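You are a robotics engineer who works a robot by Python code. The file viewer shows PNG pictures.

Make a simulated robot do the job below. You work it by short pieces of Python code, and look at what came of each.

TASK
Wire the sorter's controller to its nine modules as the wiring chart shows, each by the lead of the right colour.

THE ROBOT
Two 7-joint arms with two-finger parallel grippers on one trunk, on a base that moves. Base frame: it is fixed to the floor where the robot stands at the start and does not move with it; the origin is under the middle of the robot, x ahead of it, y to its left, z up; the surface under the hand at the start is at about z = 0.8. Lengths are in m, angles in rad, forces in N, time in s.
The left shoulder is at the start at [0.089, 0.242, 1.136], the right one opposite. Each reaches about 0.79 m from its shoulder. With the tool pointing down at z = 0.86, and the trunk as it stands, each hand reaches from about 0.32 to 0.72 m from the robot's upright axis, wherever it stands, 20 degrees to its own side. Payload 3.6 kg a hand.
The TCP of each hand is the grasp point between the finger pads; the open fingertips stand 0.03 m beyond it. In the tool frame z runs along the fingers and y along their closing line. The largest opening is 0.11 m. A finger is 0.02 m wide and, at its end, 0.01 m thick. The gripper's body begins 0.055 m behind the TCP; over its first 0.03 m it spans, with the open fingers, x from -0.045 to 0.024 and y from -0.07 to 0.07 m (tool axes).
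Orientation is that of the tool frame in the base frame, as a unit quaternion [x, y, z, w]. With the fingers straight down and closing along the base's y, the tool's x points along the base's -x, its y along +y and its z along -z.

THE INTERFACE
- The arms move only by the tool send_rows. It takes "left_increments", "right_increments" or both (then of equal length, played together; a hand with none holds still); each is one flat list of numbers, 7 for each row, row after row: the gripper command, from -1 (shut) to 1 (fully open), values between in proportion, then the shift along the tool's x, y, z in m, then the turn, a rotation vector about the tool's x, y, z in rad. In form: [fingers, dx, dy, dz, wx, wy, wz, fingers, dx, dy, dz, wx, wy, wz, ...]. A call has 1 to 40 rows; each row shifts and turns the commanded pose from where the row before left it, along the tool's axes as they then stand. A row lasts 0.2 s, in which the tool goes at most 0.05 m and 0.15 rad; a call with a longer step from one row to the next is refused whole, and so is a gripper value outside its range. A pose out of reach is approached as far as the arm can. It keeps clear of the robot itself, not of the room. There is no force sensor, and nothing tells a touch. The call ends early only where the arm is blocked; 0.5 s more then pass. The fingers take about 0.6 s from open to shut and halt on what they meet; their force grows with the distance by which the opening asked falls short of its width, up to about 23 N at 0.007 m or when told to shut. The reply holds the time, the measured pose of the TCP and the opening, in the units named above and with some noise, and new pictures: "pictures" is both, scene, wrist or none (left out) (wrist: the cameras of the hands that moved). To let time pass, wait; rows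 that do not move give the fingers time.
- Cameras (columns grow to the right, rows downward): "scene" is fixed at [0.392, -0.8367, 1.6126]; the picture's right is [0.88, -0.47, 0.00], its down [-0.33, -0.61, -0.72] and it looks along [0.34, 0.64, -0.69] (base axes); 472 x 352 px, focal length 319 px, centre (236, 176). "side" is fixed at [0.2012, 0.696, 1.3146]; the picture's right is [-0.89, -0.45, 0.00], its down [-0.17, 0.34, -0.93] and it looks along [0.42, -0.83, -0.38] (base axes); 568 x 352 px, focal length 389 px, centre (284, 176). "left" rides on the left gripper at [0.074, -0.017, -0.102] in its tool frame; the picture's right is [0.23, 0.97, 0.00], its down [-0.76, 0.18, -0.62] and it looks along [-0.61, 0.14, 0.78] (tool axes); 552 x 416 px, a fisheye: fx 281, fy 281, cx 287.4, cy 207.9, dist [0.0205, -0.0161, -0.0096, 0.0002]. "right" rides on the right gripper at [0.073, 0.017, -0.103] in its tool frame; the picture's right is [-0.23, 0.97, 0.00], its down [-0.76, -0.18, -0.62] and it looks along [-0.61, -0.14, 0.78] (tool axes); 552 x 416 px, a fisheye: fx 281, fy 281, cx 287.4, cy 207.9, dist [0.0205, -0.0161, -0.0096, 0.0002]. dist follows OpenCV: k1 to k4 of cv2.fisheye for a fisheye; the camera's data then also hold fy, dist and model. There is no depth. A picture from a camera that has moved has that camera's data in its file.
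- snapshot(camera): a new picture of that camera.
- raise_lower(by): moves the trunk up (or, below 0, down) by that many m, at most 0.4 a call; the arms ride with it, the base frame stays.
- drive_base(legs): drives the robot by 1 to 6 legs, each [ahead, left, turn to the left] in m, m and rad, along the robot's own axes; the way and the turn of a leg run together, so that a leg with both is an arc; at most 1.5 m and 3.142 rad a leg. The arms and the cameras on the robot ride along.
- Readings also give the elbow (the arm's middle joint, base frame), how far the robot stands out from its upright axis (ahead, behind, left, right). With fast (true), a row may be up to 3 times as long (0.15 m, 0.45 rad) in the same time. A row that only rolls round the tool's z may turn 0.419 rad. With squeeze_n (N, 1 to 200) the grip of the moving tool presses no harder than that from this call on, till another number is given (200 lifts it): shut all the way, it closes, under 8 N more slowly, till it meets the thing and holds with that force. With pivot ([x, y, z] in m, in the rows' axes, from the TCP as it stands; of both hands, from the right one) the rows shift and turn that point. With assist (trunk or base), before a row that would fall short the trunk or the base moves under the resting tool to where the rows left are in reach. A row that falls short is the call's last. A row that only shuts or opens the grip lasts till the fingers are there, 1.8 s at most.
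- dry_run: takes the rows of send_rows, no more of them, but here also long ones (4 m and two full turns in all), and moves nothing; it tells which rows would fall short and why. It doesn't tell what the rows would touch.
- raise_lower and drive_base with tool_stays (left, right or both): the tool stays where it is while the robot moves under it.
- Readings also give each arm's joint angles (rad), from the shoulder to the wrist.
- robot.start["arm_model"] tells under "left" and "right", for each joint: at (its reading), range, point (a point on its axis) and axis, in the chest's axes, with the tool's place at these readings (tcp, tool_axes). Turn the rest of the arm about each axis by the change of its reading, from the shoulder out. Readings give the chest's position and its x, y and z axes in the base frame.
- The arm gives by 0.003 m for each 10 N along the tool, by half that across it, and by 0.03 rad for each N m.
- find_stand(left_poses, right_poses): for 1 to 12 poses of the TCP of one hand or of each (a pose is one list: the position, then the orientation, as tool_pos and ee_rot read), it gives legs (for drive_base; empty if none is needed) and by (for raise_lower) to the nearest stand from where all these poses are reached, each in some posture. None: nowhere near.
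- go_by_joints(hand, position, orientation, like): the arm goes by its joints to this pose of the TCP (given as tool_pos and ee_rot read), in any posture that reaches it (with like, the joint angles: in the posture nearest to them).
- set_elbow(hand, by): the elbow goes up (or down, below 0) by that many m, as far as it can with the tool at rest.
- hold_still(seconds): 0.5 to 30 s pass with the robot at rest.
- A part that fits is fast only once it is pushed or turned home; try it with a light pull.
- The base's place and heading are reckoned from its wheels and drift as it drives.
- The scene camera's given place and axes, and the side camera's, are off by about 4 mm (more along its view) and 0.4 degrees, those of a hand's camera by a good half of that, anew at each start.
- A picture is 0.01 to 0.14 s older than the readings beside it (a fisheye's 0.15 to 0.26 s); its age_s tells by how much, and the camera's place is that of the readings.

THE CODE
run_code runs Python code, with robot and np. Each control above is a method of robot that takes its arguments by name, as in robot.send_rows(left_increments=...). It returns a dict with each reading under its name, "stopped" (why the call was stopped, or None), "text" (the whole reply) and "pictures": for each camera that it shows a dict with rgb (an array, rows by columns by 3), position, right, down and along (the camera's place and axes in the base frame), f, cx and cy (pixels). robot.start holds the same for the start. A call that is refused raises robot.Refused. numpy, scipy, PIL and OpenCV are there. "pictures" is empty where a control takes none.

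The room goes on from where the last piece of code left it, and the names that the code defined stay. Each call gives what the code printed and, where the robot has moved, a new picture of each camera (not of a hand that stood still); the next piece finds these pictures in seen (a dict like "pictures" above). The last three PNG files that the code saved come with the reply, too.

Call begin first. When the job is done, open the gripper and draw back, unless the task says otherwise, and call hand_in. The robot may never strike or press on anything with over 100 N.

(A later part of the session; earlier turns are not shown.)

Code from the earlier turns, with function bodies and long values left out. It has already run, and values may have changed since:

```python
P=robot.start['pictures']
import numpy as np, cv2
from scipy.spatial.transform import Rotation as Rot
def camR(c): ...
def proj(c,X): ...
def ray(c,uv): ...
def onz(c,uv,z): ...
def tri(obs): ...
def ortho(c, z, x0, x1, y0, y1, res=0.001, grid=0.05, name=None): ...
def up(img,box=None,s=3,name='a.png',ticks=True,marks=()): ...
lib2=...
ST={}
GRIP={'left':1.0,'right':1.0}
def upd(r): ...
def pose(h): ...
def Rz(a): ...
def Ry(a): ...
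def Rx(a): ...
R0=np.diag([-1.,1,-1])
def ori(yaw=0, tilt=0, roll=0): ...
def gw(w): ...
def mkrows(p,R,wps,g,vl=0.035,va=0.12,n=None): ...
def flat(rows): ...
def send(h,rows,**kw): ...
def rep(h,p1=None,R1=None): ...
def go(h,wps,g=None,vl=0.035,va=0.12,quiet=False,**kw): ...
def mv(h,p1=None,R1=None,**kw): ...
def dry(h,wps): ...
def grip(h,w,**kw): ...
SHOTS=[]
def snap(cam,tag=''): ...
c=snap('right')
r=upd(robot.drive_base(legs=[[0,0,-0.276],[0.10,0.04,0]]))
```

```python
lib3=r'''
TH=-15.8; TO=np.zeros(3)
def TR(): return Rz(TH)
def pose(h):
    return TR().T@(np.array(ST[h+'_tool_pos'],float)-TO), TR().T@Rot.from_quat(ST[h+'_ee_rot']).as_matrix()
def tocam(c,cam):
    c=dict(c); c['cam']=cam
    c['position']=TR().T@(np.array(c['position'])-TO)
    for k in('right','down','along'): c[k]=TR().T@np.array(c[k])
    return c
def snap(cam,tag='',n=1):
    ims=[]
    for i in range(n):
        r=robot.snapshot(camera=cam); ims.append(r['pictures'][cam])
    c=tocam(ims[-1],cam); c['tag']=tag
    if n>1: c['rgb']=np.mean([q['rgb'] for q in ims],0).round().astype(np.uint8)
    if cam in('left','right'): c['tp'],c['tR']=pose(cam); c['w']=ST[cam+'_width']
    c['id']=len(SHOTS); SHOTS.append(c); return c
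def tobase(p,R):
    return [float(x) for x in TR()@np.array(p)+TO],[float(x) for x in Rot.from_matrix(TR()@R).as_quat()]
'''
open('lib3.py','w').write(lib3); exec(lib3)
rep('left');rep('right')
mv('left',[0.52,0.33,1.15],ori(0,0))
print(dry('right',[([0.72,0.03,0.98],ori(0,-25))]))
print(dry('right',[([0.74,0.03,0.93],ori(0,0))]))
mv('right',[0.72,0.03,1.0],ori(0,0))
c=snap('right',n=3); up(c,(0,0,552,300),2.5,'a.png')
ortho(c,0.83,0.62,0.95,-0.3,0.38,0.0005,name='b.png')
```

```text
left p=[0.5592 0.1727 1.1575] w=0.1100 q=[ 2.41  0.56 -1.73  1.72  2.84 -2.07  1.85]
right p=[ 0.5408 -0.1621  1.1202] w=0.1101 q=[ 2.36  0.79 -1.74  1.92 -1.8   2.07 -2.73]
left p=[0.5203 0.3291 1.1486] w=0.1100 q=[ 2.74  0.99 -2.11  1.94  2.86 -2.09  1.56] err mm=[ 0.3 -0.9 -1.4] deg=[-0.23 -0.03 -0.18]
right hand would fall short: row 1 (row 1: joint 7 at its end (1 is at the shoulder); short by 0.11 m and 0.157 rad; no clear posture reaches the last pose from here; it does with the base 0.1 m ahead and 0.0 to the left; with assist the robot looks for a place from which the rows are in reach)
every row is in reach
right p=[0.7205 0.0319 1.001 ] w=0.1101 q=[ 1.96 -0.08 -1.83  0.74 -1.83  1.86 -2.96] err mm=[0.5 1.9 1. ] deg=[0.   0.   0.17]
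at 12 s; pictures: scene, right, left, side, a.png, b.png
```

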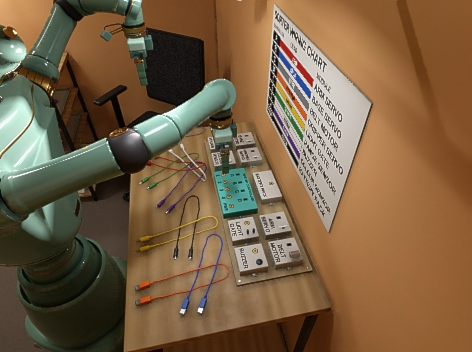

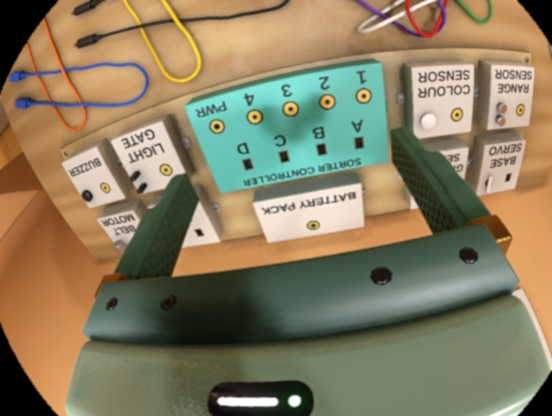

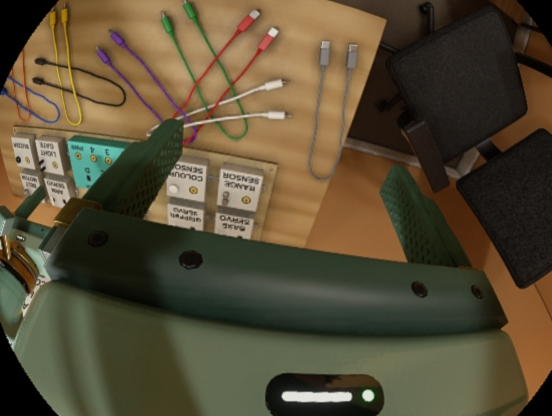

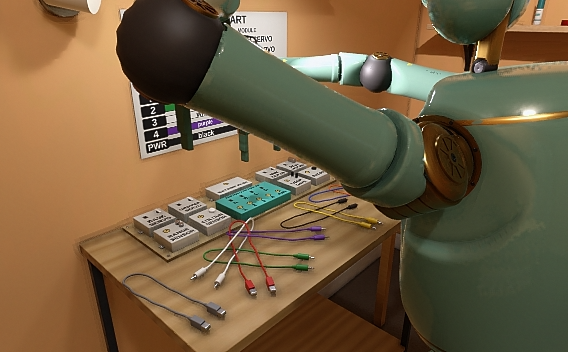

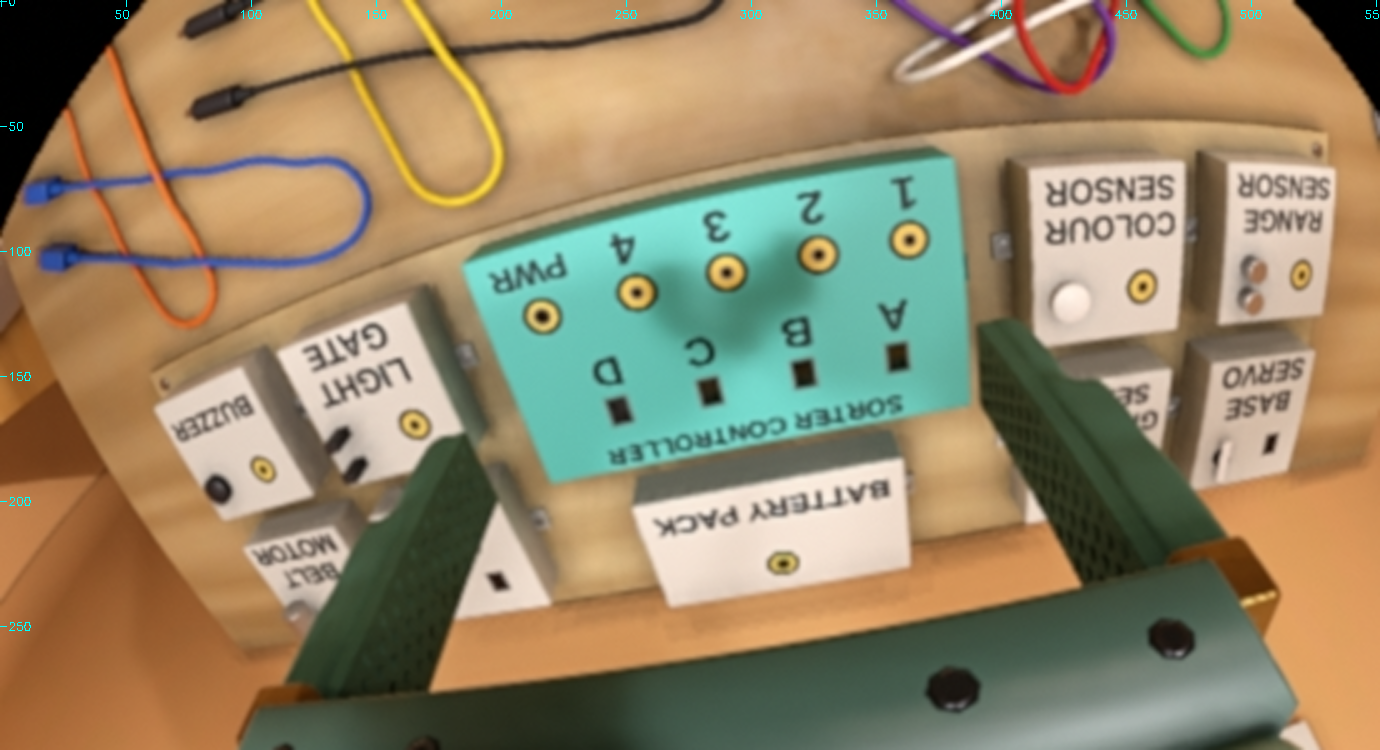

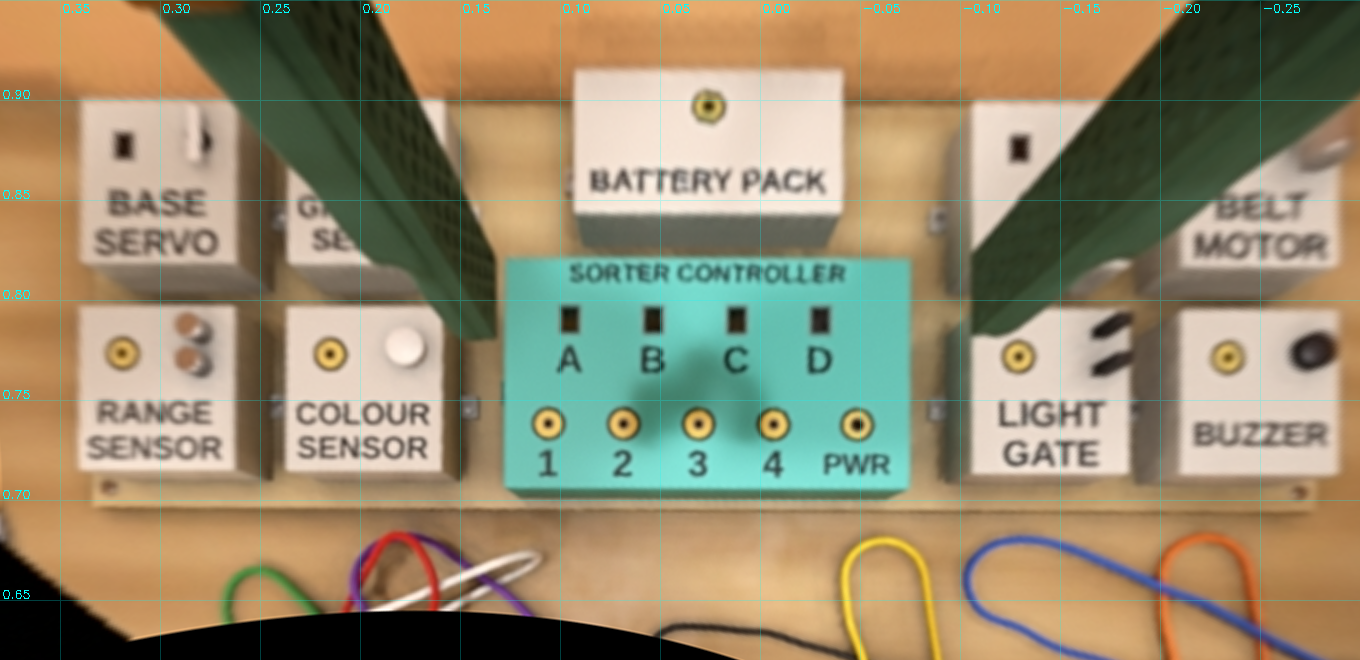

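```python
mv('right',[0.76,0.03,0.925],ori(0,0))
c1=snap('right',n=3)
up(c1,(100,0,500,220),3.5,'a.png')
mv('right',[0.76,-0.06,0.96],ori(0,0))
c2=snap('right',n=3)
mv('right',[0.76,-0.17,0.94],ori(0,0))
c3=snap('right',n=3)
up(c3,(100,0,500,250),3.5,'b.png')
mv('right',[0.68,-0.17,1.0],ori(0,10))
c4=snap('right',n=3)
up(c4,(0,0,552,260),2.5,'c.png')
```

```text
right p=[0.7366 0.0285 0.9696] w=0.1101 q=[ 1.96 -0.14 -2.02  0.6  -1.62  1.76 -3.01] err mm=[-23.4  -1.5  44.6] deg=[ 0.02 -0.11 -0.3 ]
right p=[ 0.7466 -0.0075  0.967 ] w=0.1101 q=[ 1.99 -0.07 -2.14  0.67 -1.48  1.68 -3.02] err mm=[-13.4  52.5   7. ] deg=[-0.05 -0.47 -0.3 ]
right p=[ 0.7508 -0.0754  0.9546] w=0.1101 q=[ 2.    0.11 -2.14  0.84 -1.5   1.6  -3.01] err mm=[-9.2 94.6 14.6] deg=[-0.03 -0.58 -0.88]
right p=[ 0.6817 -0.1701  1.002 ] w=0.1101 q=[ 2.28  0.6  -2.17  1.61 -1.67  1.37 -2.67] err mm=[ 1.7 -0.1  2. ] deg=[ 0.39 -0.26 -0.1 ]
at 16 s; pictures: scene, right, side, a.png, b.png, c.png
```

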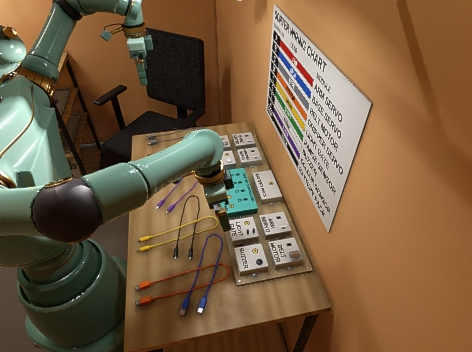

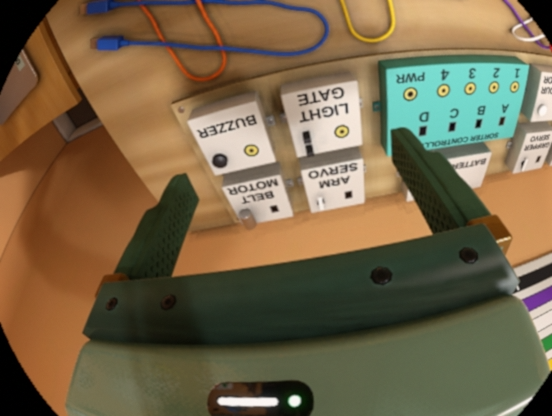

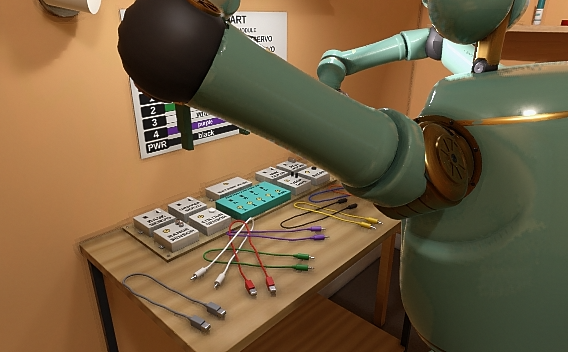

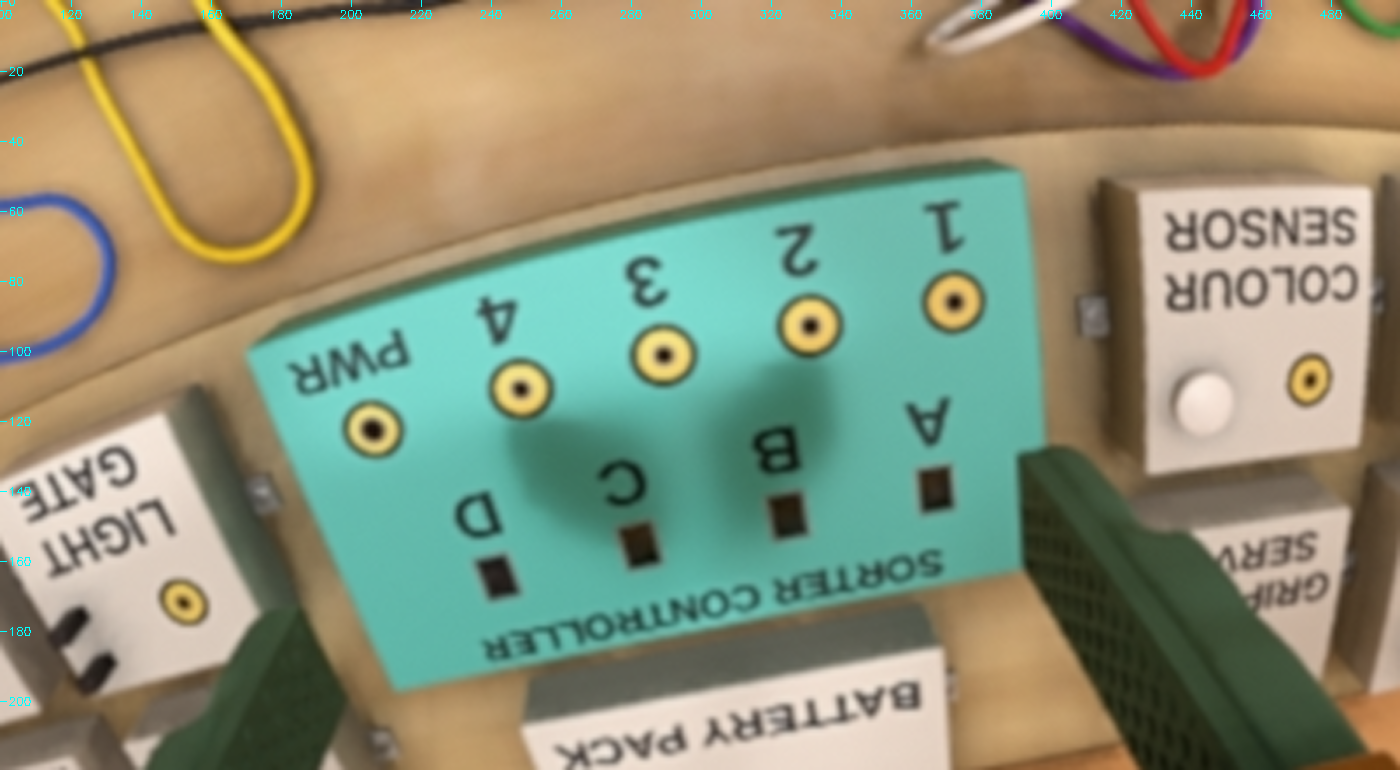

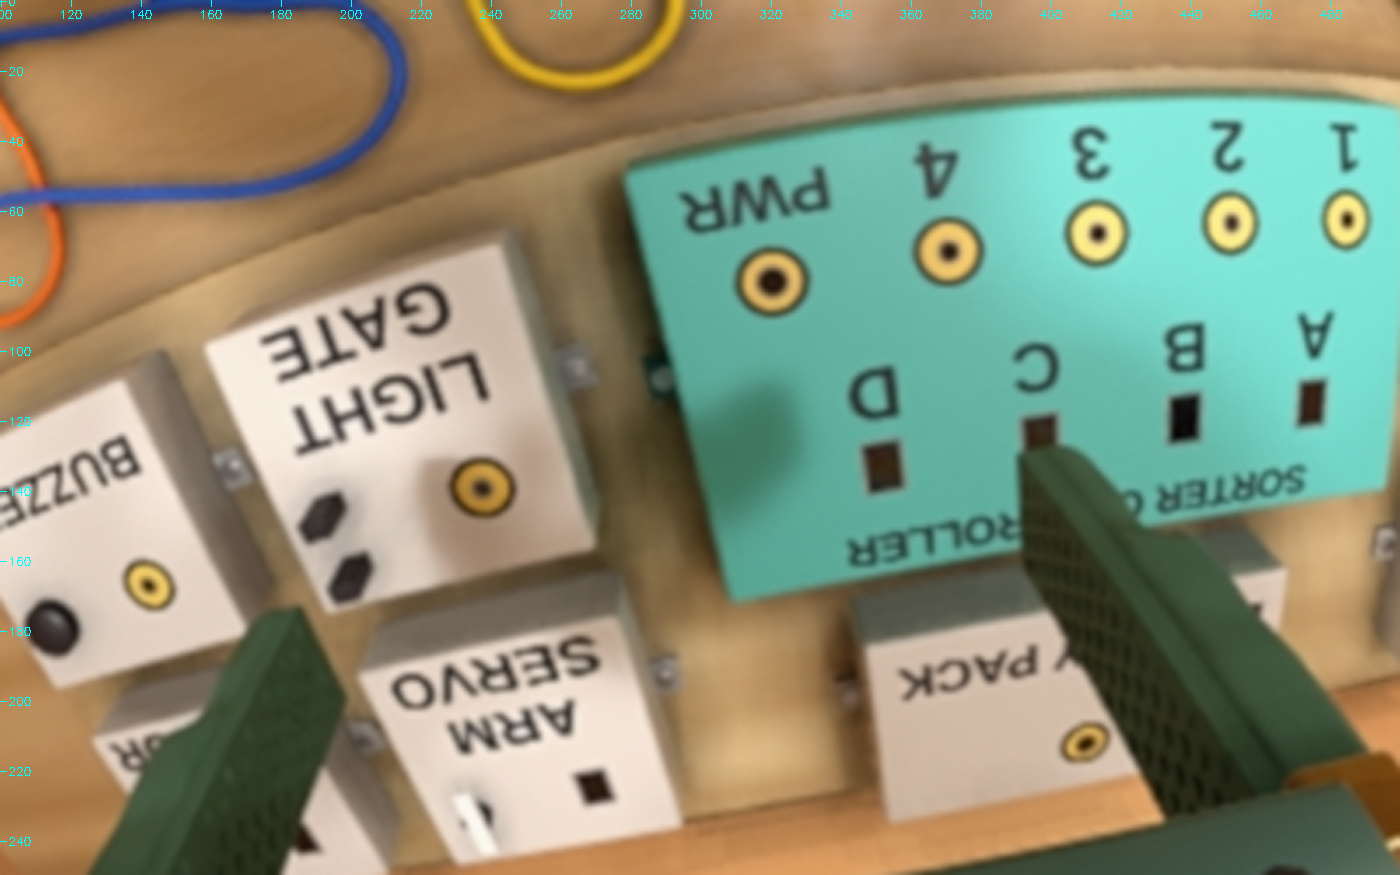

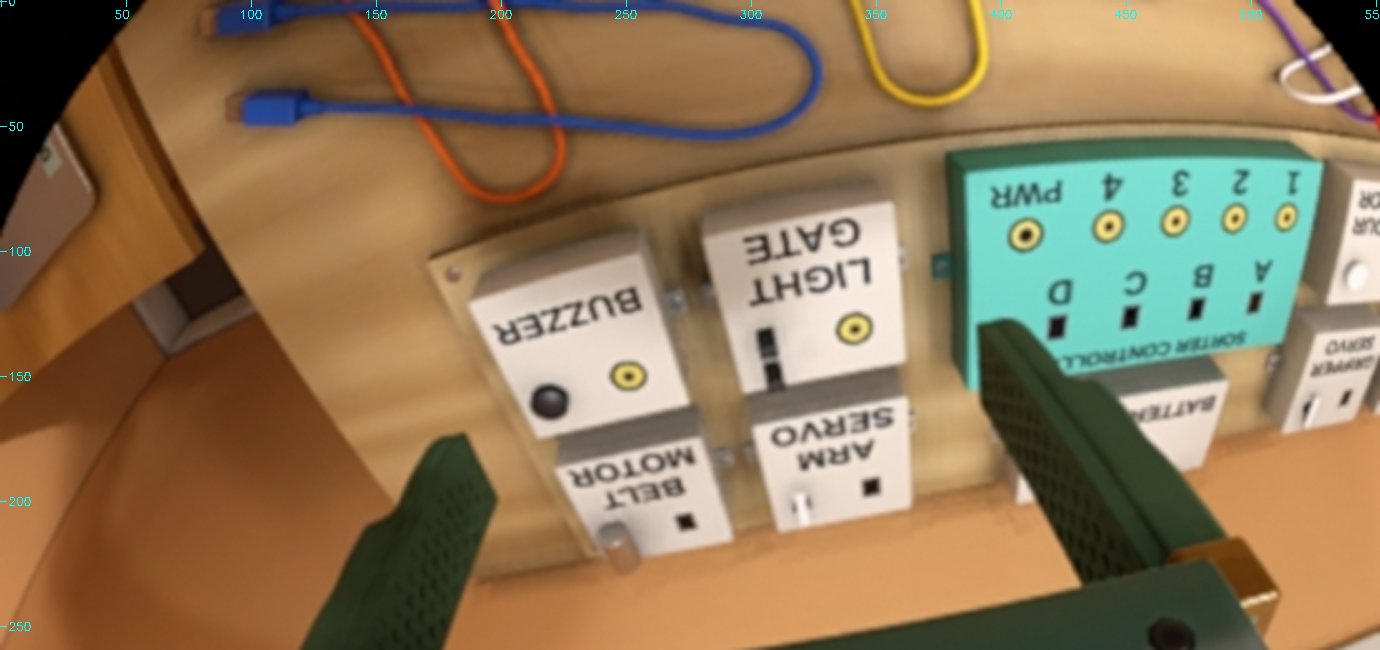

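```python
lib4=r'''
AM=robot.start['arm_model']
def chest():
    C=np.array(ST['chest axes'],float).T
    U,_,Vt=np.linalg.svd(C); C=U@Vt
    return TR().T@(np.array(ST['chest position'])-TO), TR().T@C
def _rot(a,t):
    x,y,z=a; c=np.cos(t); s=np.sin(t); C=1-c
    return np.array([[c+x*x*C,x*y*C-z*s,x*z*C+y*s],[y*x*C+z*s,c+y*y*C,y*z*C-x*s],[z*x*C-y*s,z*y*C+x*s,c+z*z*C]])
_M={h:dict(at=np.array(AM[h]['at']),rg=np.array(AM[h]['range']),pt=np.array(AM[h]['point']),ax=np.array(AM[h]['axis'])/np.linalg.norm(AM[h]['axis'],axis=1)[:,None],tcp=np.array(AM[h]['tcp']),R=np.array(AM[h]['tool_axes']).T) for h in('left','right')}
def fk(h,q,ch=None,full=False):
    m=_M[h]; cp,cR=ch or chest(); R=cR.copy(); t=cp.copy(); pts=[];axs=[]
    for i in range(7):
        pts.append(R@m['pt'][i]+t); axs.append(R@m['ax'][i])
        Ri=_rot(m['ax'][i],q[i]-m['at'][i]); t=t+R@(m['pt'][i]-Ri@m['pt'][i]); R=R@Ri
    p=R@m['tcp']+t; Rt=R@m['R']
    return (p,Rt,np.array(pts),np.array(axs)) if full else (p,Rt)
def ik(h,p,R,q0,ch=None,it=80,marg=0.05,center=0.0):
    m=_M[h]; q=np.array(q0,float); lo=m['rg'][:,0]+marg; hi=m['rg'][:,1]-marg; ch=ch or chest()
    mid=(lo+hi)/2; hw=(hi-lo)/2
    for i in range(it):
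        pp,RR,pts,axs=fk(h,q,ch,True)
        e=np.r_[p-pp,0.2*Rot.from_matrix(R@RR.T).as_rotvec()]
        n=np.linalg.norm(e)
        if n<2e-4 and (center==0 or i>30): break
        J=np.r_[np.cross(axs,pp-pts).T,0.2*axs.T]
        Jp=J.T@np.linalg.inv(J@J.T+(1e-5+0.02*n*n)*np.eye(6)); dq=Jp@e
        if center and i<it-15:
            u=(q-mid)/hw; dq+=(np.eye(7)-Jp@J)@(-center*u**5)
        s=np.abs(dq).max()
        if s>0.4: dq*=0.4/s
        q=np.clip(q+dq,lo,hi)
    return q,n
def margin(h,q):
    m=_M[h]; return float(np.min(np.minimum(q-m['rg'][:,0],m['rg'][:,1]-q)))
def iks(h,p,R,ch=None,N=30,seed=0):
    rng=np.random.default_rng(seed); m=_M[h]; out=[]; ch=ch or chest()
    for k in range(N):
        q0=rng.uniform(m['rg'][:,0],m['rg'][:,1]); q0[:4]=np.array([2.2,0.6,-1.7,1.5])+rng.normal(0,0.35,4)
        q,n=ik(h,np.array(p,float),R,q0,ch,center=0.3)
        if n<1e-3 and not any(np.abs(q-o).max()<0.5 for o in out): out.append(q)
    return sorted(out,key=lambda q:-margin(h,q))
def send(h,rows,**kw):
    r=None
    for i in range(0,len(rows),40):
        r=upd(robot.send_rows(**{h+'_increments':flat(rows[i:i+40])},**kw))
        ex=[l for l in r['text'].split('\n') if not l.startswith(('clock','left_','right_','trunk travel','robot x','stands out','chest ','left joints allow','right joints allow'))]
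        r['extra']=ex
        if ex: print('NOTE',ex)
        if r.get('stopped') or any('short' in l for l in ex): r['bad']=True; break
    return r
'''
open('lib4.py','w').write(lib4); exec(lib4)
for h in('left','right'):
    p,R=fk(h,ST[h+'_joint angles']); p2,R2=pose(h); print(p-p2,Rot.from_matrix(R@R2.T).as_rotvec())
print(chest())
mv('right',[0.55,-0.25,1.08],ori(0,0))
r=mv('left',[0.68,0.25,1.0],ori(0,10)); print(r['text'])
c5=snap('left',n=3); up(c5,(0,0,552,260),2.5,'a.png')
```

```text
[-0.0006 -0.0009 -0.    ] [-0.0015 -0.0036  0.0003]
[-0.0004 -0.0025 -0.0005] [ 0.0025 -0.0007 -0.    ]
(array([0.1743, 0.0395, 1.1401]), array([[ 0.9811,  0.0044,  0.1935],
       [-0.0043,  1.    , -0.0007],
       [-0.1935, -0.0002,  0.9811]]))
right p=[ 0.5514 -0.25    1.0792] w=0.1101 q=[ 2.6   0.97 -2.18  1.95 -1.7   1.84 -2.91] err mm=[ 1.4 -0.  -0.8] deg=[0.21 0.14 0.29]
left p=[0.6781 0.2503 0.9981] w=0.1100 q=[ 2.13  0.67 -1.94  1.62  2.18 -1.57  1.37] err mm=[-1.9  0.3 -1.9] deg=[ 0.22 -0.04  0.13]
clock: 19.6
left_tool_pos: [0.7206, 0.0562, 0.9981]
left_ee_rot: [0.136, 0.987, -0.01, 0.087]
left_width: 0.11
left_joint angles: [2.135, 0.668, -1.943, 1.618, 2.178, -1.573, 1.374]
left_elbow: [0.5486, 0.3169, 1.2206]
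right_tool_pos: [0.4626, -0.3905, 1.0796]
right_ee_rot: [0.136, 0.991, 0.001, -0.002]
right_width: 0.1101
right_joint angles: [2.602, 0.963, -2.182, 1.944, -1.698, 1.847, -2.909]
right_elbow: [0.2021, -0.5194, 1.2705]
left joints allow a turn about the tool's z of: [4.887, -1.92]
trunk travel left (down, up): [-0.253, 0.51]
robot x, y, heading: [0.1092, 0.0123, -0.281]
stands out: [0.61, 0.312, 0.489, 0.56]
chest position: [0.1762, -0.0086, 1.1393]
chest axes: [[0.9428, -0.2714, -0.1936], [0.2766, 0.961, -0.0001], [0.186, -0.0535, 0.9811]]
at 20 s; pictures: scene, right, left, side, a.png
```

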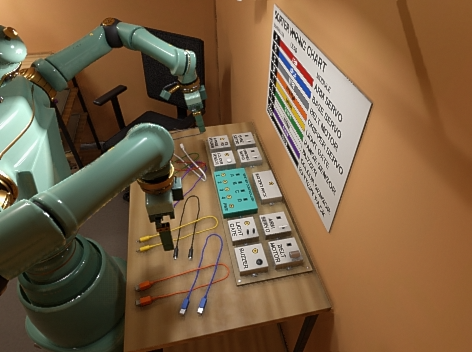

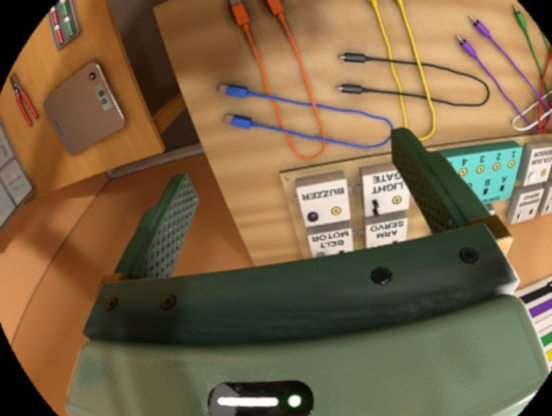

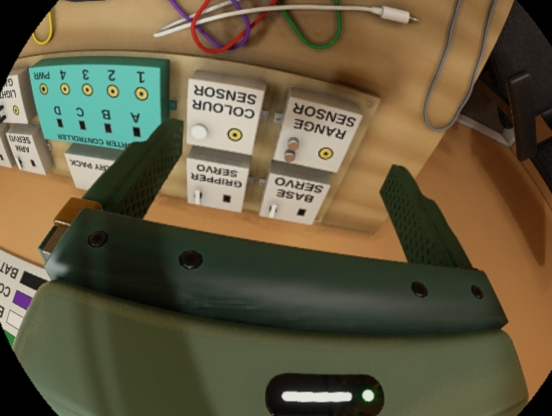

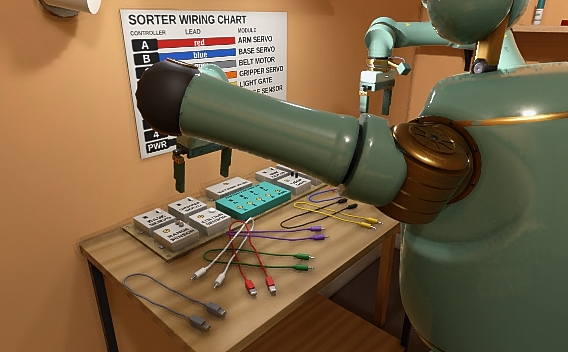

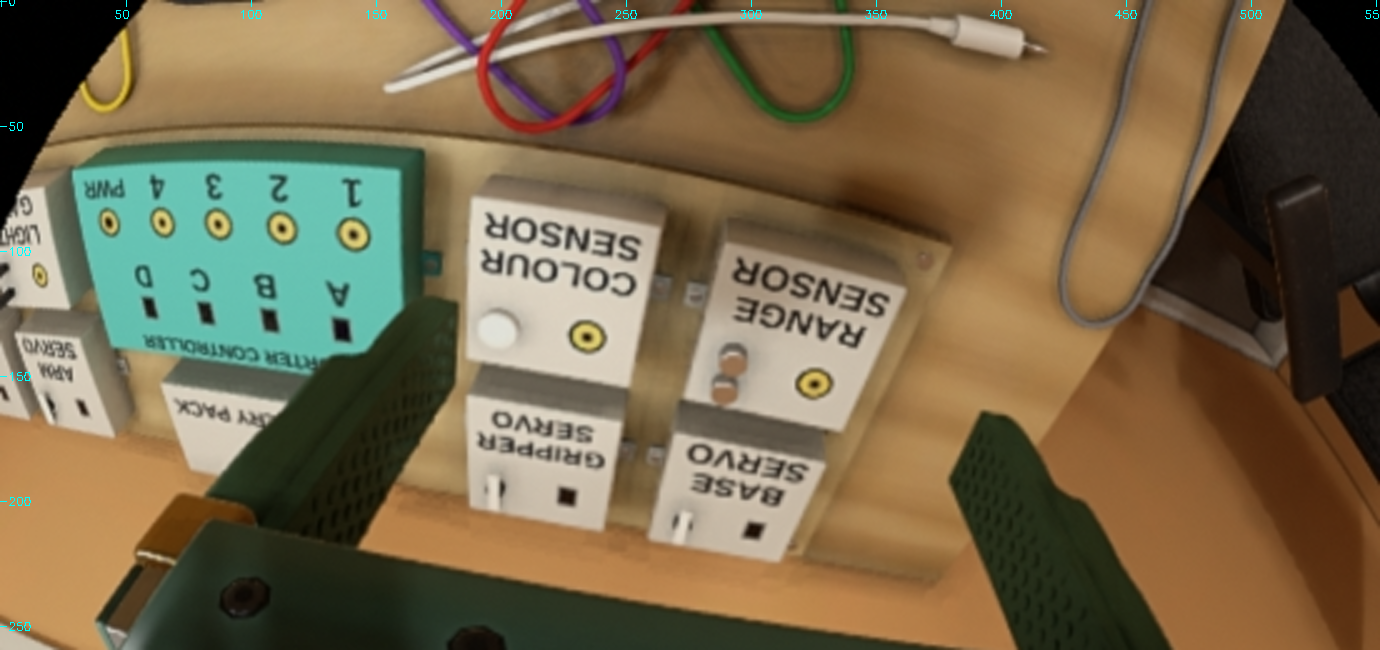

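```python
mv('left',[0.72,0.25,0.94],ori(0,10)); c6=snap('left',n=2)
mv('left',[0.72,0.10,0.94],ori(0,15)); c7=snap('left',n=2)
mv('left',[0.68,0.05,0.92],ori(-20,30)); c8=snap('left',n=2)
mv('left',[0.68,0.15,1.0],ori(-30,10)); c9=snap('left',n=2)
sc=tocam(P['scene'],'scene'); sd=tocam(P['side'],'side')
# chart corners
for a,b in [((274,4),(120,10)),((266.5,110),(141.5,158))]:
    print(tri([(sc,a),(sd,b)]))
up(c7,(0,0,552,260),2.5,'a.png');up(c8,(0,0,552,260),2.5,'b.png');up(c9,(0,0,552,260),2.5,'c.png')
```

```text
left p=[0.7219 0.2506 0.9415] w=0.1100 q=[ 1.97  0.58 -1.92  1.41  2.08 -1.48  1.24] err mm=[1.9 0.6 1.5] deg=[ 0.22 -0.04  0.13]
left p=[0.7209 0.0993 0.9407] w=0.1100 q=[ 1.95  0.24 -1.9   1.31  2.   -1.44  1.5 ] err mm=[ 0.9 -0.7  0.7] deg=[-0.24  0.11 -0.12]
left p=[0.6774 0.0518 0.922 ] w=0.1100 q=[ 1.92  0.3  -1.93  1.68  1.5  -1.18  1.56] err mm=[-2.6  1.8  2. ] deg=[-0.11 -0.05  0.22]
left p=[0.6815 0.1495 0.9987] w=0.1100 q=[ 2.06  0.46 -1.85  1.52  2.22 -1.53  0.94] err mm=[ 1.5 -0.5 -1.3] deg=[-0.45  0.09 -0.06]
(array([0.9293, 0.2696, 1.3322]), [array([-0. ,  0.2]), array([-0.1, -0.3])])
(array([0.9307, 0.2696, 0.976 ]), [array([-0.1,  0.3]), array([-0.3, -0.3])])
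at 25 s; pictures: scene, left, side, a.png, b.png, c.png
```

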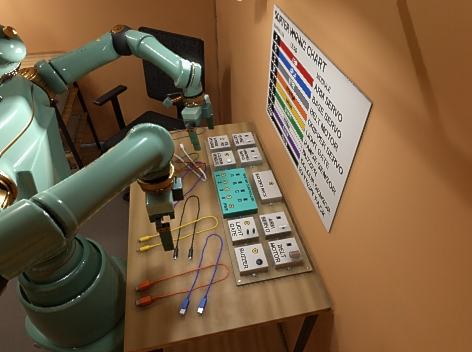

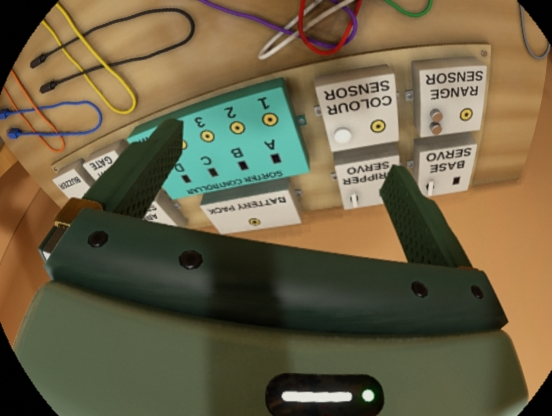

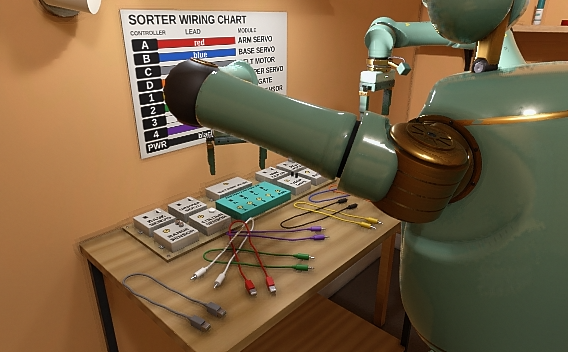

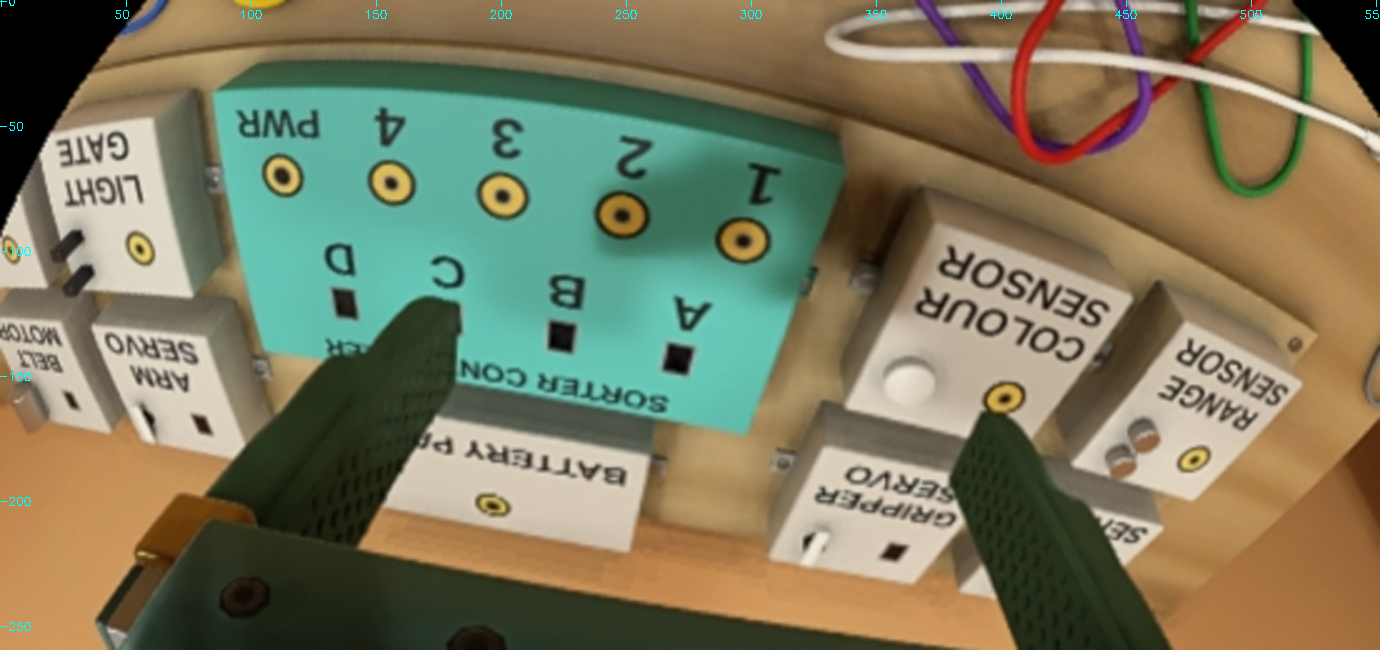

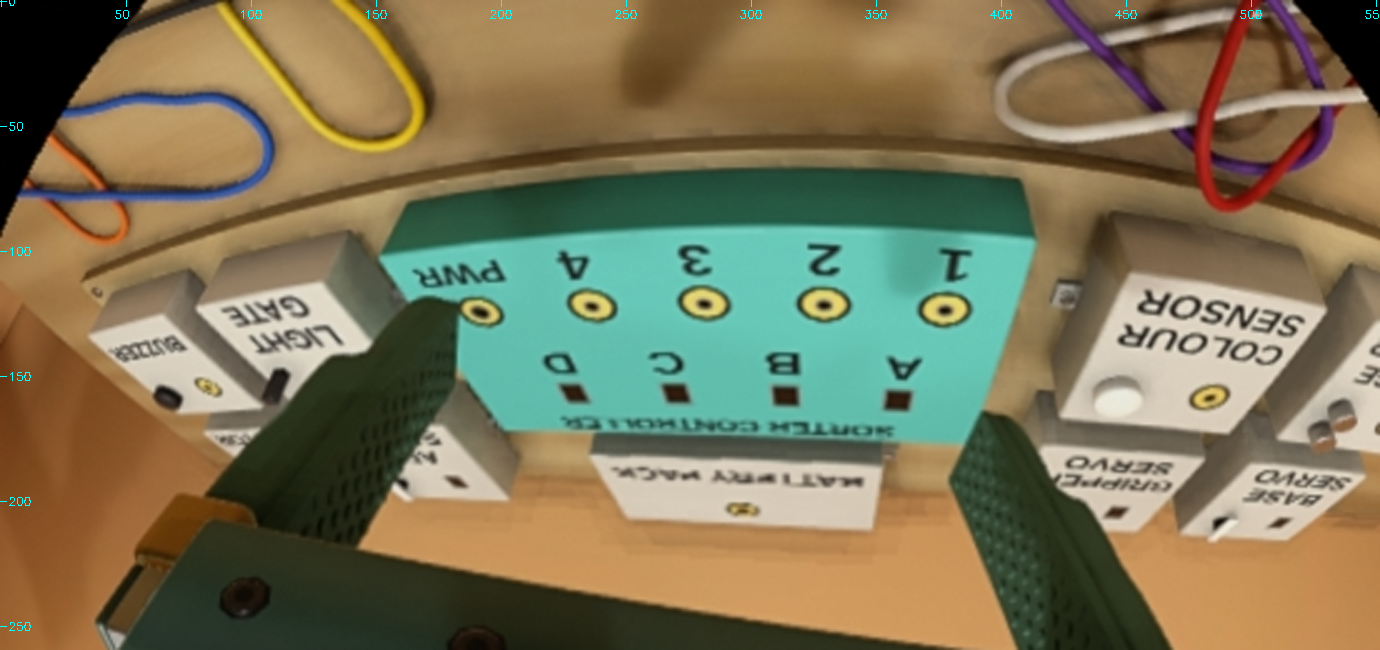

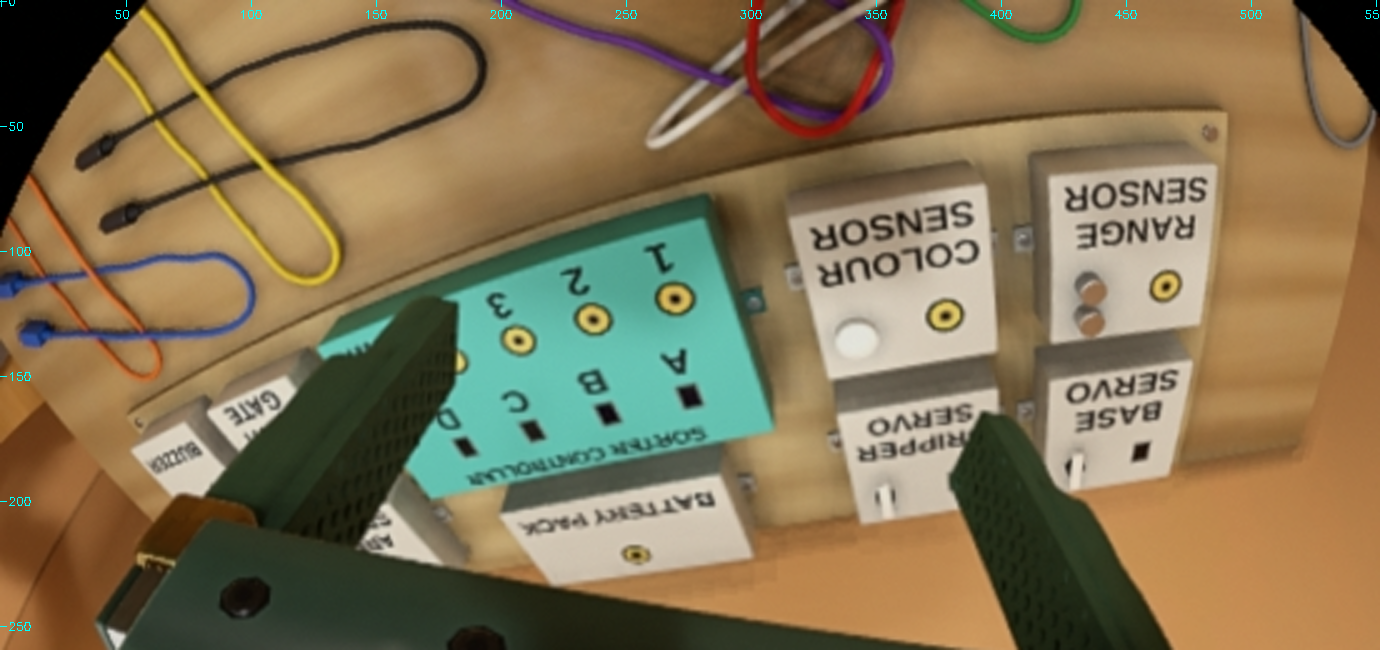

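```python
lib5=r'''
from scipy.optimize import least_squares
def patch(c,X,half=0.02,res=0.0002):
    n=int(round(half/res)); o=np.arange(-n,n+1)*res
    Y,Xx=np.meshgrid(-o,-o); W=np.stack([X[0]+Xx,X[1]+Y,np.full_like(Xx,X[2])],-1)
    uv=proj(c,W).astype(np.float32)
    return cv2.remap(c['rgb'],uv[...,0],uv[...,1],cv2.INTER_CUBIC),n
def templ(kind,res=0.0002,blur=0.0007):
    n=int(0.0095/res); o=np.arange(-n,n+1)*res; Y,X=np.meshgrid(o,o); r=np.hypot(X,Y)
    if kind=='u':
        t=np.where((np.abs(X)<0.0062)&(np.abs(Y)<0.0042),0.05,0.8)
    else:
        t=np.full_like(r,0.75); t[r<0.0078]=0.1; t[r<0.0066]=0.8; t[r<(0.0032 if kind=='p' else 0.0022)]=0.05
    return cv2.GaussianBlur(t.astype(np.float32),(0,0),blur/res)
def detect(c,X,kind,search=0.008):
    res=0.0002; uv=proj(c,X)
    if not(8<uv[0]<544 and 8<uv[1]<400): return None,0,None
    im,n=patch(c,X,0.0095+search,res); g=im.astype(np.float32)@np.array([0.3,0.6,0.1],np.float32)
    m=cv2.matchTemplate(g,templ(kind),cv2.TM_CCOEFF_NORMED); _,s,_,l=cv2.minMaxLoc(m)
    k=(m.shape[0]-1)/2; Xn=np.array([X[0]-(l[1]-k)*res,X[1]-(l[0]-k)*res,X[2]])
    return proj(c,Xn),s,Xn
KIND={'1':'j','2':'j','3':'j','4':'j','PWR':'p','A':'u','B':'u','C':'u','D':'u','range':'j','colour':'j','light':'j','buzzer':'j','battery':'p','base':'u','gripper':'u','arm':'u','belt':'u'}
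'''
open('lib5.py','w').write(lib5); exec(lib5)
# first guess by triangulation
cc=SHOTS[1]
print(tri([(cc,(363.7,96)),(c7,(297.5,96)),(c8,(378,123.5))]))
print(tri([(cc,(457,114.6)),(c7,(401.5,159)),(c9,(378,126))]))
print(tri([(cc,(313,225)),(c7,(197,202)),(c9,(254.5,221.5))]))
print(tri([(cc,(508,177.5)),(c5,(302,212)),(c9,(456,180.5))]))
print(tri([(cc,(199,232)),(c3,(269.5,224.5)),(c4,(348.5,194.5))]))
```

```text
(array([0.7394, 0.1055, 0.8235]), [array([-2.2, -1.2]), array([1.3, 2.9]), array([ 0.6, -0.5])])
(array([0.7742, 0.2185, 0.8221]), [array([-1.4, -2.2]), array([ 0.4, -0.5]), array([1.4, 2.8])])
(array([0.8938, 0.024 , 0.8283]), [array([-2. , -2.4]), array([ 2.3, -1.2]), array([0.3, 3.5])])
(array([0.8699, 0.3131, 0.8346]), [array([-0.1, -2.4]), array([ 2.6, -0.1]), array([-2.3,  3.5])])
(array([ 0.8677, -0.1235,  0.8381]), [array([-0. , -0.7]), array([ 0.2, -0. ]), array([-0.1,  0.7])])
at 25 s; pictures: none, as the robot has not moved
```

```python
S0={'1':(0.738,0.106),'2':(0.738,0.068),'3':(0.738,0.031),'4':(0.738,-0.006),'PWR':(0.738,-0.048),'A':(0.79,0.095),'B':(0.79,0.054),'C':(0.79,0.012),'D':(0.79,-0.03),
'range':(0.773,0.319),'colour':(0.773,0.215),'light':(0.772,-0.129),'buzzer':(0.772,-0.233),'battery':(0.897,0.026),'base':(0.877,0.319),'gripper':(0.877,0.215),'arm':(0.876,-0.129),'belt':(0.876,-0.233)}
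SK={}
for k,v in S0.items():
    z=0.83 if len(k)<4 and k!='arm' else (0.838 if k=='battery' else 0.834)
    SK[k]=onz(cc,proj(cc,np.array([*v,0.83])),z)
def collect(shots,thr=0.72,search=0.009,cf=lambda c:c):
    O=[]
    for c in shots:
        for k,X in SK.items():
            uv,s,Xn=detect(cf(c),X,KIND[k],search)
            if s>thr: O.append((c,k,uv,s))
    return O
MOUNT={'left':np.zeros(6),'right':np.zeros(6)}
def corr(c,m=None):
    if c['cam'] not in('left','right') or c.get('corr'): return c
    m=MOUNT[c['cam']] if m is None else m
    R=camR(c); d=dict(c); d['position']=c['position']+R.T@m[:3]; R2=Rot.from_rotvec(m[3:]).as_matrix().T@R
    d['right'],d['down'],d['along']=R2; d['corr']=True; return d
def BA(O,pern=(0.0003,0.001)):
    keys=list(SK); ids=sorted({o[0]['id'] for o in O})
    x0=np.r_[MOUNT['left'],MOUNT['right'],np.concatenate([SK[k] for k in keys]),np.zeros(6*len(ids))]
    grp={i:[o for o in O if o[0]['id']==i] for i in ids}
    def f(x,det=False):
        M={'left':x[:6],'right':x[6:12]}; X=x[12:12+3*len(keys)].reshape(-1,3); E=x[12+3*len(keys):].reshape(-1,6); r=[]
        for j,i in enumerate(ids):
            c=SHOTS[i]; d=corr(c,M[c['cam']]+E[j]); r.append((proj(d,X[[keys.index(o[1]) for o in grp[i]]])-np.array([o[2] for o in grp[i]])).ravel()/0.3)
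        if det: return r,E
        r.append(x[:12]/np.tile([.0025]*3+[.005]*3,2)); r.append((E/np.array([pern[0]]*3+[pern[1]]*3)).ravel())
        z=X[:,2]; r.append((z[:9]-z[:9].mean())/0.0001); mi=[9,10,11,12,14,15,16,17]; r.append((z[mi]-z[mi].mean())/0.0001)
        return np.concatenate(r)
    s=least_squares(f,x0,loss='soft_l1',x_scale=0.001); x=s.x
    MOUNT['left']=x[:6]; MOUNT['right']=x[6:12]
    for j,k in enumerate(keys): SK[k]=x[12+3*j:15+3*j].copy()
    r,E=f(x,True)
    for j,i in enumerate(ids): print(i,SHOTS[i]['cam'],len(r[j])//2,'rms px %.2f'%(0.3*np.sqrt(np.mean(r[j]**2))),np.round(E[j]*1000,1))
    print({h:np.round(m*1000,1) for h,m in MOUNT.items()})
O=collect(SHOTS[1:]); BA(O)
O=collect(SHOTS[1:],search=0.003,cf=corr); BA(O)
for k in SK: print(k,SK[k],sum(o[1]==k for o in O))
```

```text
1 right 13 rms px 0.07 [-0.1 -0.4 -0.4  1.  -0.2 -0.4]
2 right 16 rms px 0.12 [ 1.1  0.1 -0.1 -0.1  0.3  0.5]
3 right 16 rms px 0.16 [-1.6 -0.   1.1 -0.  -1.5 -1.3]
4 right 14 rms px 0.15 [-0.  -0.   1.5 -0.3 -0.1  0.1]
5 right 14 rms px 0.10 [ 0.2  0.4 -0.3 -0.3  1.6  1.4]
6 left 12 rms px 0.22 [ 0.  -0.1 -0.1  0.5 -0.2  1.4]
7 left 4 rms px 0.20 [ 0.   0.2  0.2 -0.3  0.1  0.3]
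8 left 15 rms px 0.11 [-0.  -0.2 -0.2  0.3 -0.1 -0.7]
9 left 12 rms px 0.14 [ 2.  -0.1  0.1  0.9  3.4  0.6]
10 left 9 rms px 0.35 [-1.1  0.2 -0.  -2.4 -1.6 -2.2]
{'left': array([ 8.1,  9.7,  8.2,  8.7, -1.9,  3.1]), 'right': array([ 8. ,  0.3,  0.8, -0.2, -1.6,  5.1])}
1 right 16 rms px 0.09 [-0.2 -0.4 -0.6  1.  -0.3 -0.5]
2 right 16 rms px 0.13 [ 1.1  0.1 -0.2 -0.1  0.3  0.5]
3 right 16 rms px 0.15 [-2.  -0.   1.  -0.1 -0.5 -1.2]
4 right 14 rms px 0.13 [ 0.  -0.   1.5 -0.4 -0.2  0.1]
5 right 14 rms px 0.10 [ 0.2  0.3 -0.2 -0.2  0.9  1.4]
6 left 15 rms px 0.09 [ 0.  -0.1 -0.1  0.7  0.   1.2]
7 left 12 rms px 0.10 [ 0.1  0.1  0.5 -0.5  0.3  1.7]
8 left 15 rms px 0.08 [-0.2 -0.2 -0.3  0.3 -0.4 -0.9]
9 left 13 rms px 0.20 [2.7 0.  0.1 1.  0.7 0.1]
10 left 10 rms px 0.30 [-0.7  0.1  0.  -5.1 -0.6 -5.6]
{'left': array([6.5, 9.9, 9.3, 8.2, 0.5, 2.8]), 'right': array([ 7.1,  1.4,  2. , -0. , -0.1,  4.5])}
1 [0.7386 0.1107 0.8389] 10
2 [0.7383 0.0744 0.8389] 10
3 [0.738  0.0381 0.8389] 10
4 [0.7377 0.0018 0.8389] 9
PWR [ 0.7373 -0.0385  0.8389] 8
A [0.7888 0.1001 0.8389] 10
B [0.7884 0.0598 0.8389] 10
C [0.788  0.0195 0.8389] 9
D [ 0.7878 -0.0208  0.8389] 10
range [0.7733 0.3167 0.839 ] 6
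colour [0.7726 0.216  0.839 ] 8
light [ 0.7699 -0.1163  0.839 ] 7
buzzer [ 0.7689 -0.2168  0.839 ] 5
battery [0.8918 0.0327 0.8385] 5
base [0.8739 0.3155 0.839 ] 7
gripper [0.8731 0.2151 0.839 ] 7
arm [ 0.8705 -0.1171  0.839 ] 8
belt [ 0.8695 -0.2175  0.839 ] 2
at 25 s; pictures: none, as the robot has not moved
```

```python
for c in SHOTS[1:]:
    print(c['id'],c['cam'],c['tR'].T@(c['position']-c['tp']), c['tR'].T@c['along'],c['age_s'])
for i in range(5):
    r=upd(robot.hold_still(seconds=0.5)); q=snap('left'); print(r['left_tool_pos'],r['left_ee_rot'],q['position'],q['along'],r['chest position'],detect(corr(q),SK['1'],'j')[0])
```

```text
1 right [ 0.0712  0.0165 -0.1029] [-0.6061 -0.1406  0.7829] 0.184
2 right [ 0.0723  0.0163 -0.1042] [-0.6063 -0.1413  0.7826] 0.183
3 right [ 0.0736  0.0176 -0.1041] [-0.6068 -0.14    0.7825] 0.176
4 right [ 0.0721  0.0159 -0.1041] [-0.6047 -0.1376  0.7845] 0.179
5 right [ 0.0739  0.015  -0.1012] [-0.608  -0.1385  0.7818] 0.184
6 left [ 0.0713 -0.0165 -0.1035] [-0.605   0.1412  0.7837] 0.236
7 left [ 0.0757 -0.0174 -0.1028] [-0.6072  0.1409  0.7819] 0.241
8 left [ 0.0736 -0.0174 -0.103 ] [-0.6076  0.1419  0.7814] 0.247
9 left [ 0.0745 -0.0178 -0.1025] [-0.6075  0.1431  0.7814] 0.235
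10 left [ 0.0735 -0.0175 -0.1021] [-0.6066  0.142   0.7823] 0.24
[0.6969, -0.0412, 0.9988] [0.387, 0.918, -0.036, 0.08] [0.5945 0.1802 1.087 ] [ 0.7055 -0.2466 -0.6644] [0.1765, -0.0084, 1.1404] [265.8936 122.8965]
[0.6969, -0.0412, 0.9988] [0.387, 0.918, -0.036, 0.08] [0.5945 0.1802 1.0871] [ 0.7056 -0.2467 -0.6643] [0.1765, -0.0083, 1.1404] [265.9098 122.7975]
[0.6969, -0.0412, 0.9988] [0.387, 0.918, -0.036, 0.08] [0.5945 0.1802 1.087 ] [ 0.7056 -0.2467 -0.6643] [0.1765, -0.0083, 1.1404] [265.9143 122.8547]
[0.6969, -0.0412, 0.9988] [0.387, 0.918, -0.036, 0.08] [0.5945 0.1802 1.087 ] [ 0.7056 -0.2467 -0.6643] [0.1765, -0.0083, 1.1404] [265.908  122.8543]
[0.6965, -0.0411, 0.9985] [0.387, 0.918, -0.036, 0.08] [0.5945 0.1802 1.087 ] [ 0.7056 -0.2466 -0.6643] [0.1765, -0.0083, 1.1404] [265.8904 122.8601]
at 28 s; pictures: scene, side
```

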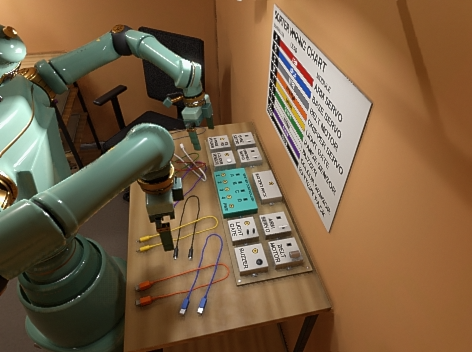

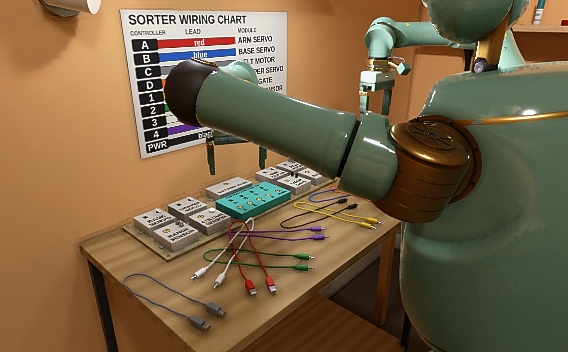

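```python
def pnp(c,obs):
    X=np.array([SK[k] for k,uv in obs]); U=np.array([uv for k,uv in obs])
    s=least_squares(lambda m:(proj(corr(c,m),X)-U).ravel(),np.zeros(6),x_scale=0.001,loss='soft_l1',f_scale=0.3)
    return s.x,s.fun.reshape(-1,2)
for i in range(1,11):
    ob=[(o[1],o[2]) for o in O if o[0]['id']==i]; m,r=pnp(SHOTS[i],ob); R=camR(SHOTS[i])
    print(i,SHOTS[i]['cam'],SHOTS[i]['position'],'cam',np.round(m*1000,1),'world',np.round(R.T@m[:3]*1000,1),np.round(R.T@m[3:]*1000,1),'rms %.2f'%np.sqrt((r**2).mean()))
ob=[(k,detect(corr(q),SK[k],KIND[k],0.004)) for k in SK]; ob=[(k,d[0]) for k,d in ob if d[1]>0.75]
m,r=pnp(q,ob); print(np.round(m*1000,1),np.sqrt((r**2).mean()))
print(SHOTS[10]['position'],SHOTS[10]['along'],q['position'],q['along'])
```

```text
1 right [0.6493 0.0482 1.1039] cam [ 6.6  0.5  1.2 -1.   0.1  4.1] world [ 2.6  6.2 -0.7] [ 2.4 -1.5 -3.1] rms 0.07
2 right [0.6641 0.0451 1.0737] cam [ 8.5  2.1  1.8  1.9 -1.1  4.7] world [ 4.7  7.6 -0.1] [ 2.4  1.4 -4.4] rms 0.11
3 right [0.6722 0.0105 1.0705] cam [4.9 1.4 3.2 0.1 0.1 3.3] world [ 4.1  4.  -1.6] [ 2.1 -0.4 -2.5] rms 0.14
4 right [ 0.6779 -0.0583  1.058 ] cam [ 7.2  0.7  3.6 -3.  -0.6  4.9] world [ 4.4  6.3 -2.3] [ 1.8 -3.5 -4.2] rms 0.11
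5 right [ 0.591  -0.1556  1.0885] cam [ 7.6  2.7  1.8  2.6 -0.4  5.4] world [4.7 6.6 1.3] [ 4.3  1.9 -3.7] rms 0.07
6 left [0.5899 0.2332 1.0875] cam [ 6.2 10.9  9.2 12.1  1.7  5.2] world [12.3  9.3  1.8] [ 2.2 12.8 -2.6] rms 0.06
7 left [0.6295 0.2327 1.0295] cam [ 6.8 10.6 10.2 10.1  0.   5.5] world [12.7 10.   1. ] [ 1.8 10.6 -4. ] rms 0.06
8 left [0.6233 0.0824 1.0214] cam [6.3 9.5 8.9 7.5 0.2 1.7] world [11.1  9.1  1.8] [-0.2  7.6 -1.3] rms 0.07
9 left [0.5624 0.0743 0.9734] cam [ 9.3 11.1  9.5 14.4  1.1  2.7] world [14.3  8.   5.6] [ 5.  13.7 -1.7] rms 0.15
10 left [0.5949 0.1802 1.0864] cam [  4.4   3.9   8.4 -17.4   3.8  -0.1] world [ 9.7  1.5 -2.9] [ -2.7 -17.2   3.8] rms 0.07
[ 8.9  8.   5.6  6.6 -1.8  1.3] 0.05492804581061196
[0.5949 0.1802 1.0864] [ 0.7046 -0.2497 -0.6643] [0.5945 0.1802 1.087 ] [ 0.7056 -0.2466 -0.6643]
at 28 s; pictures: none, as the robot has not moved
```

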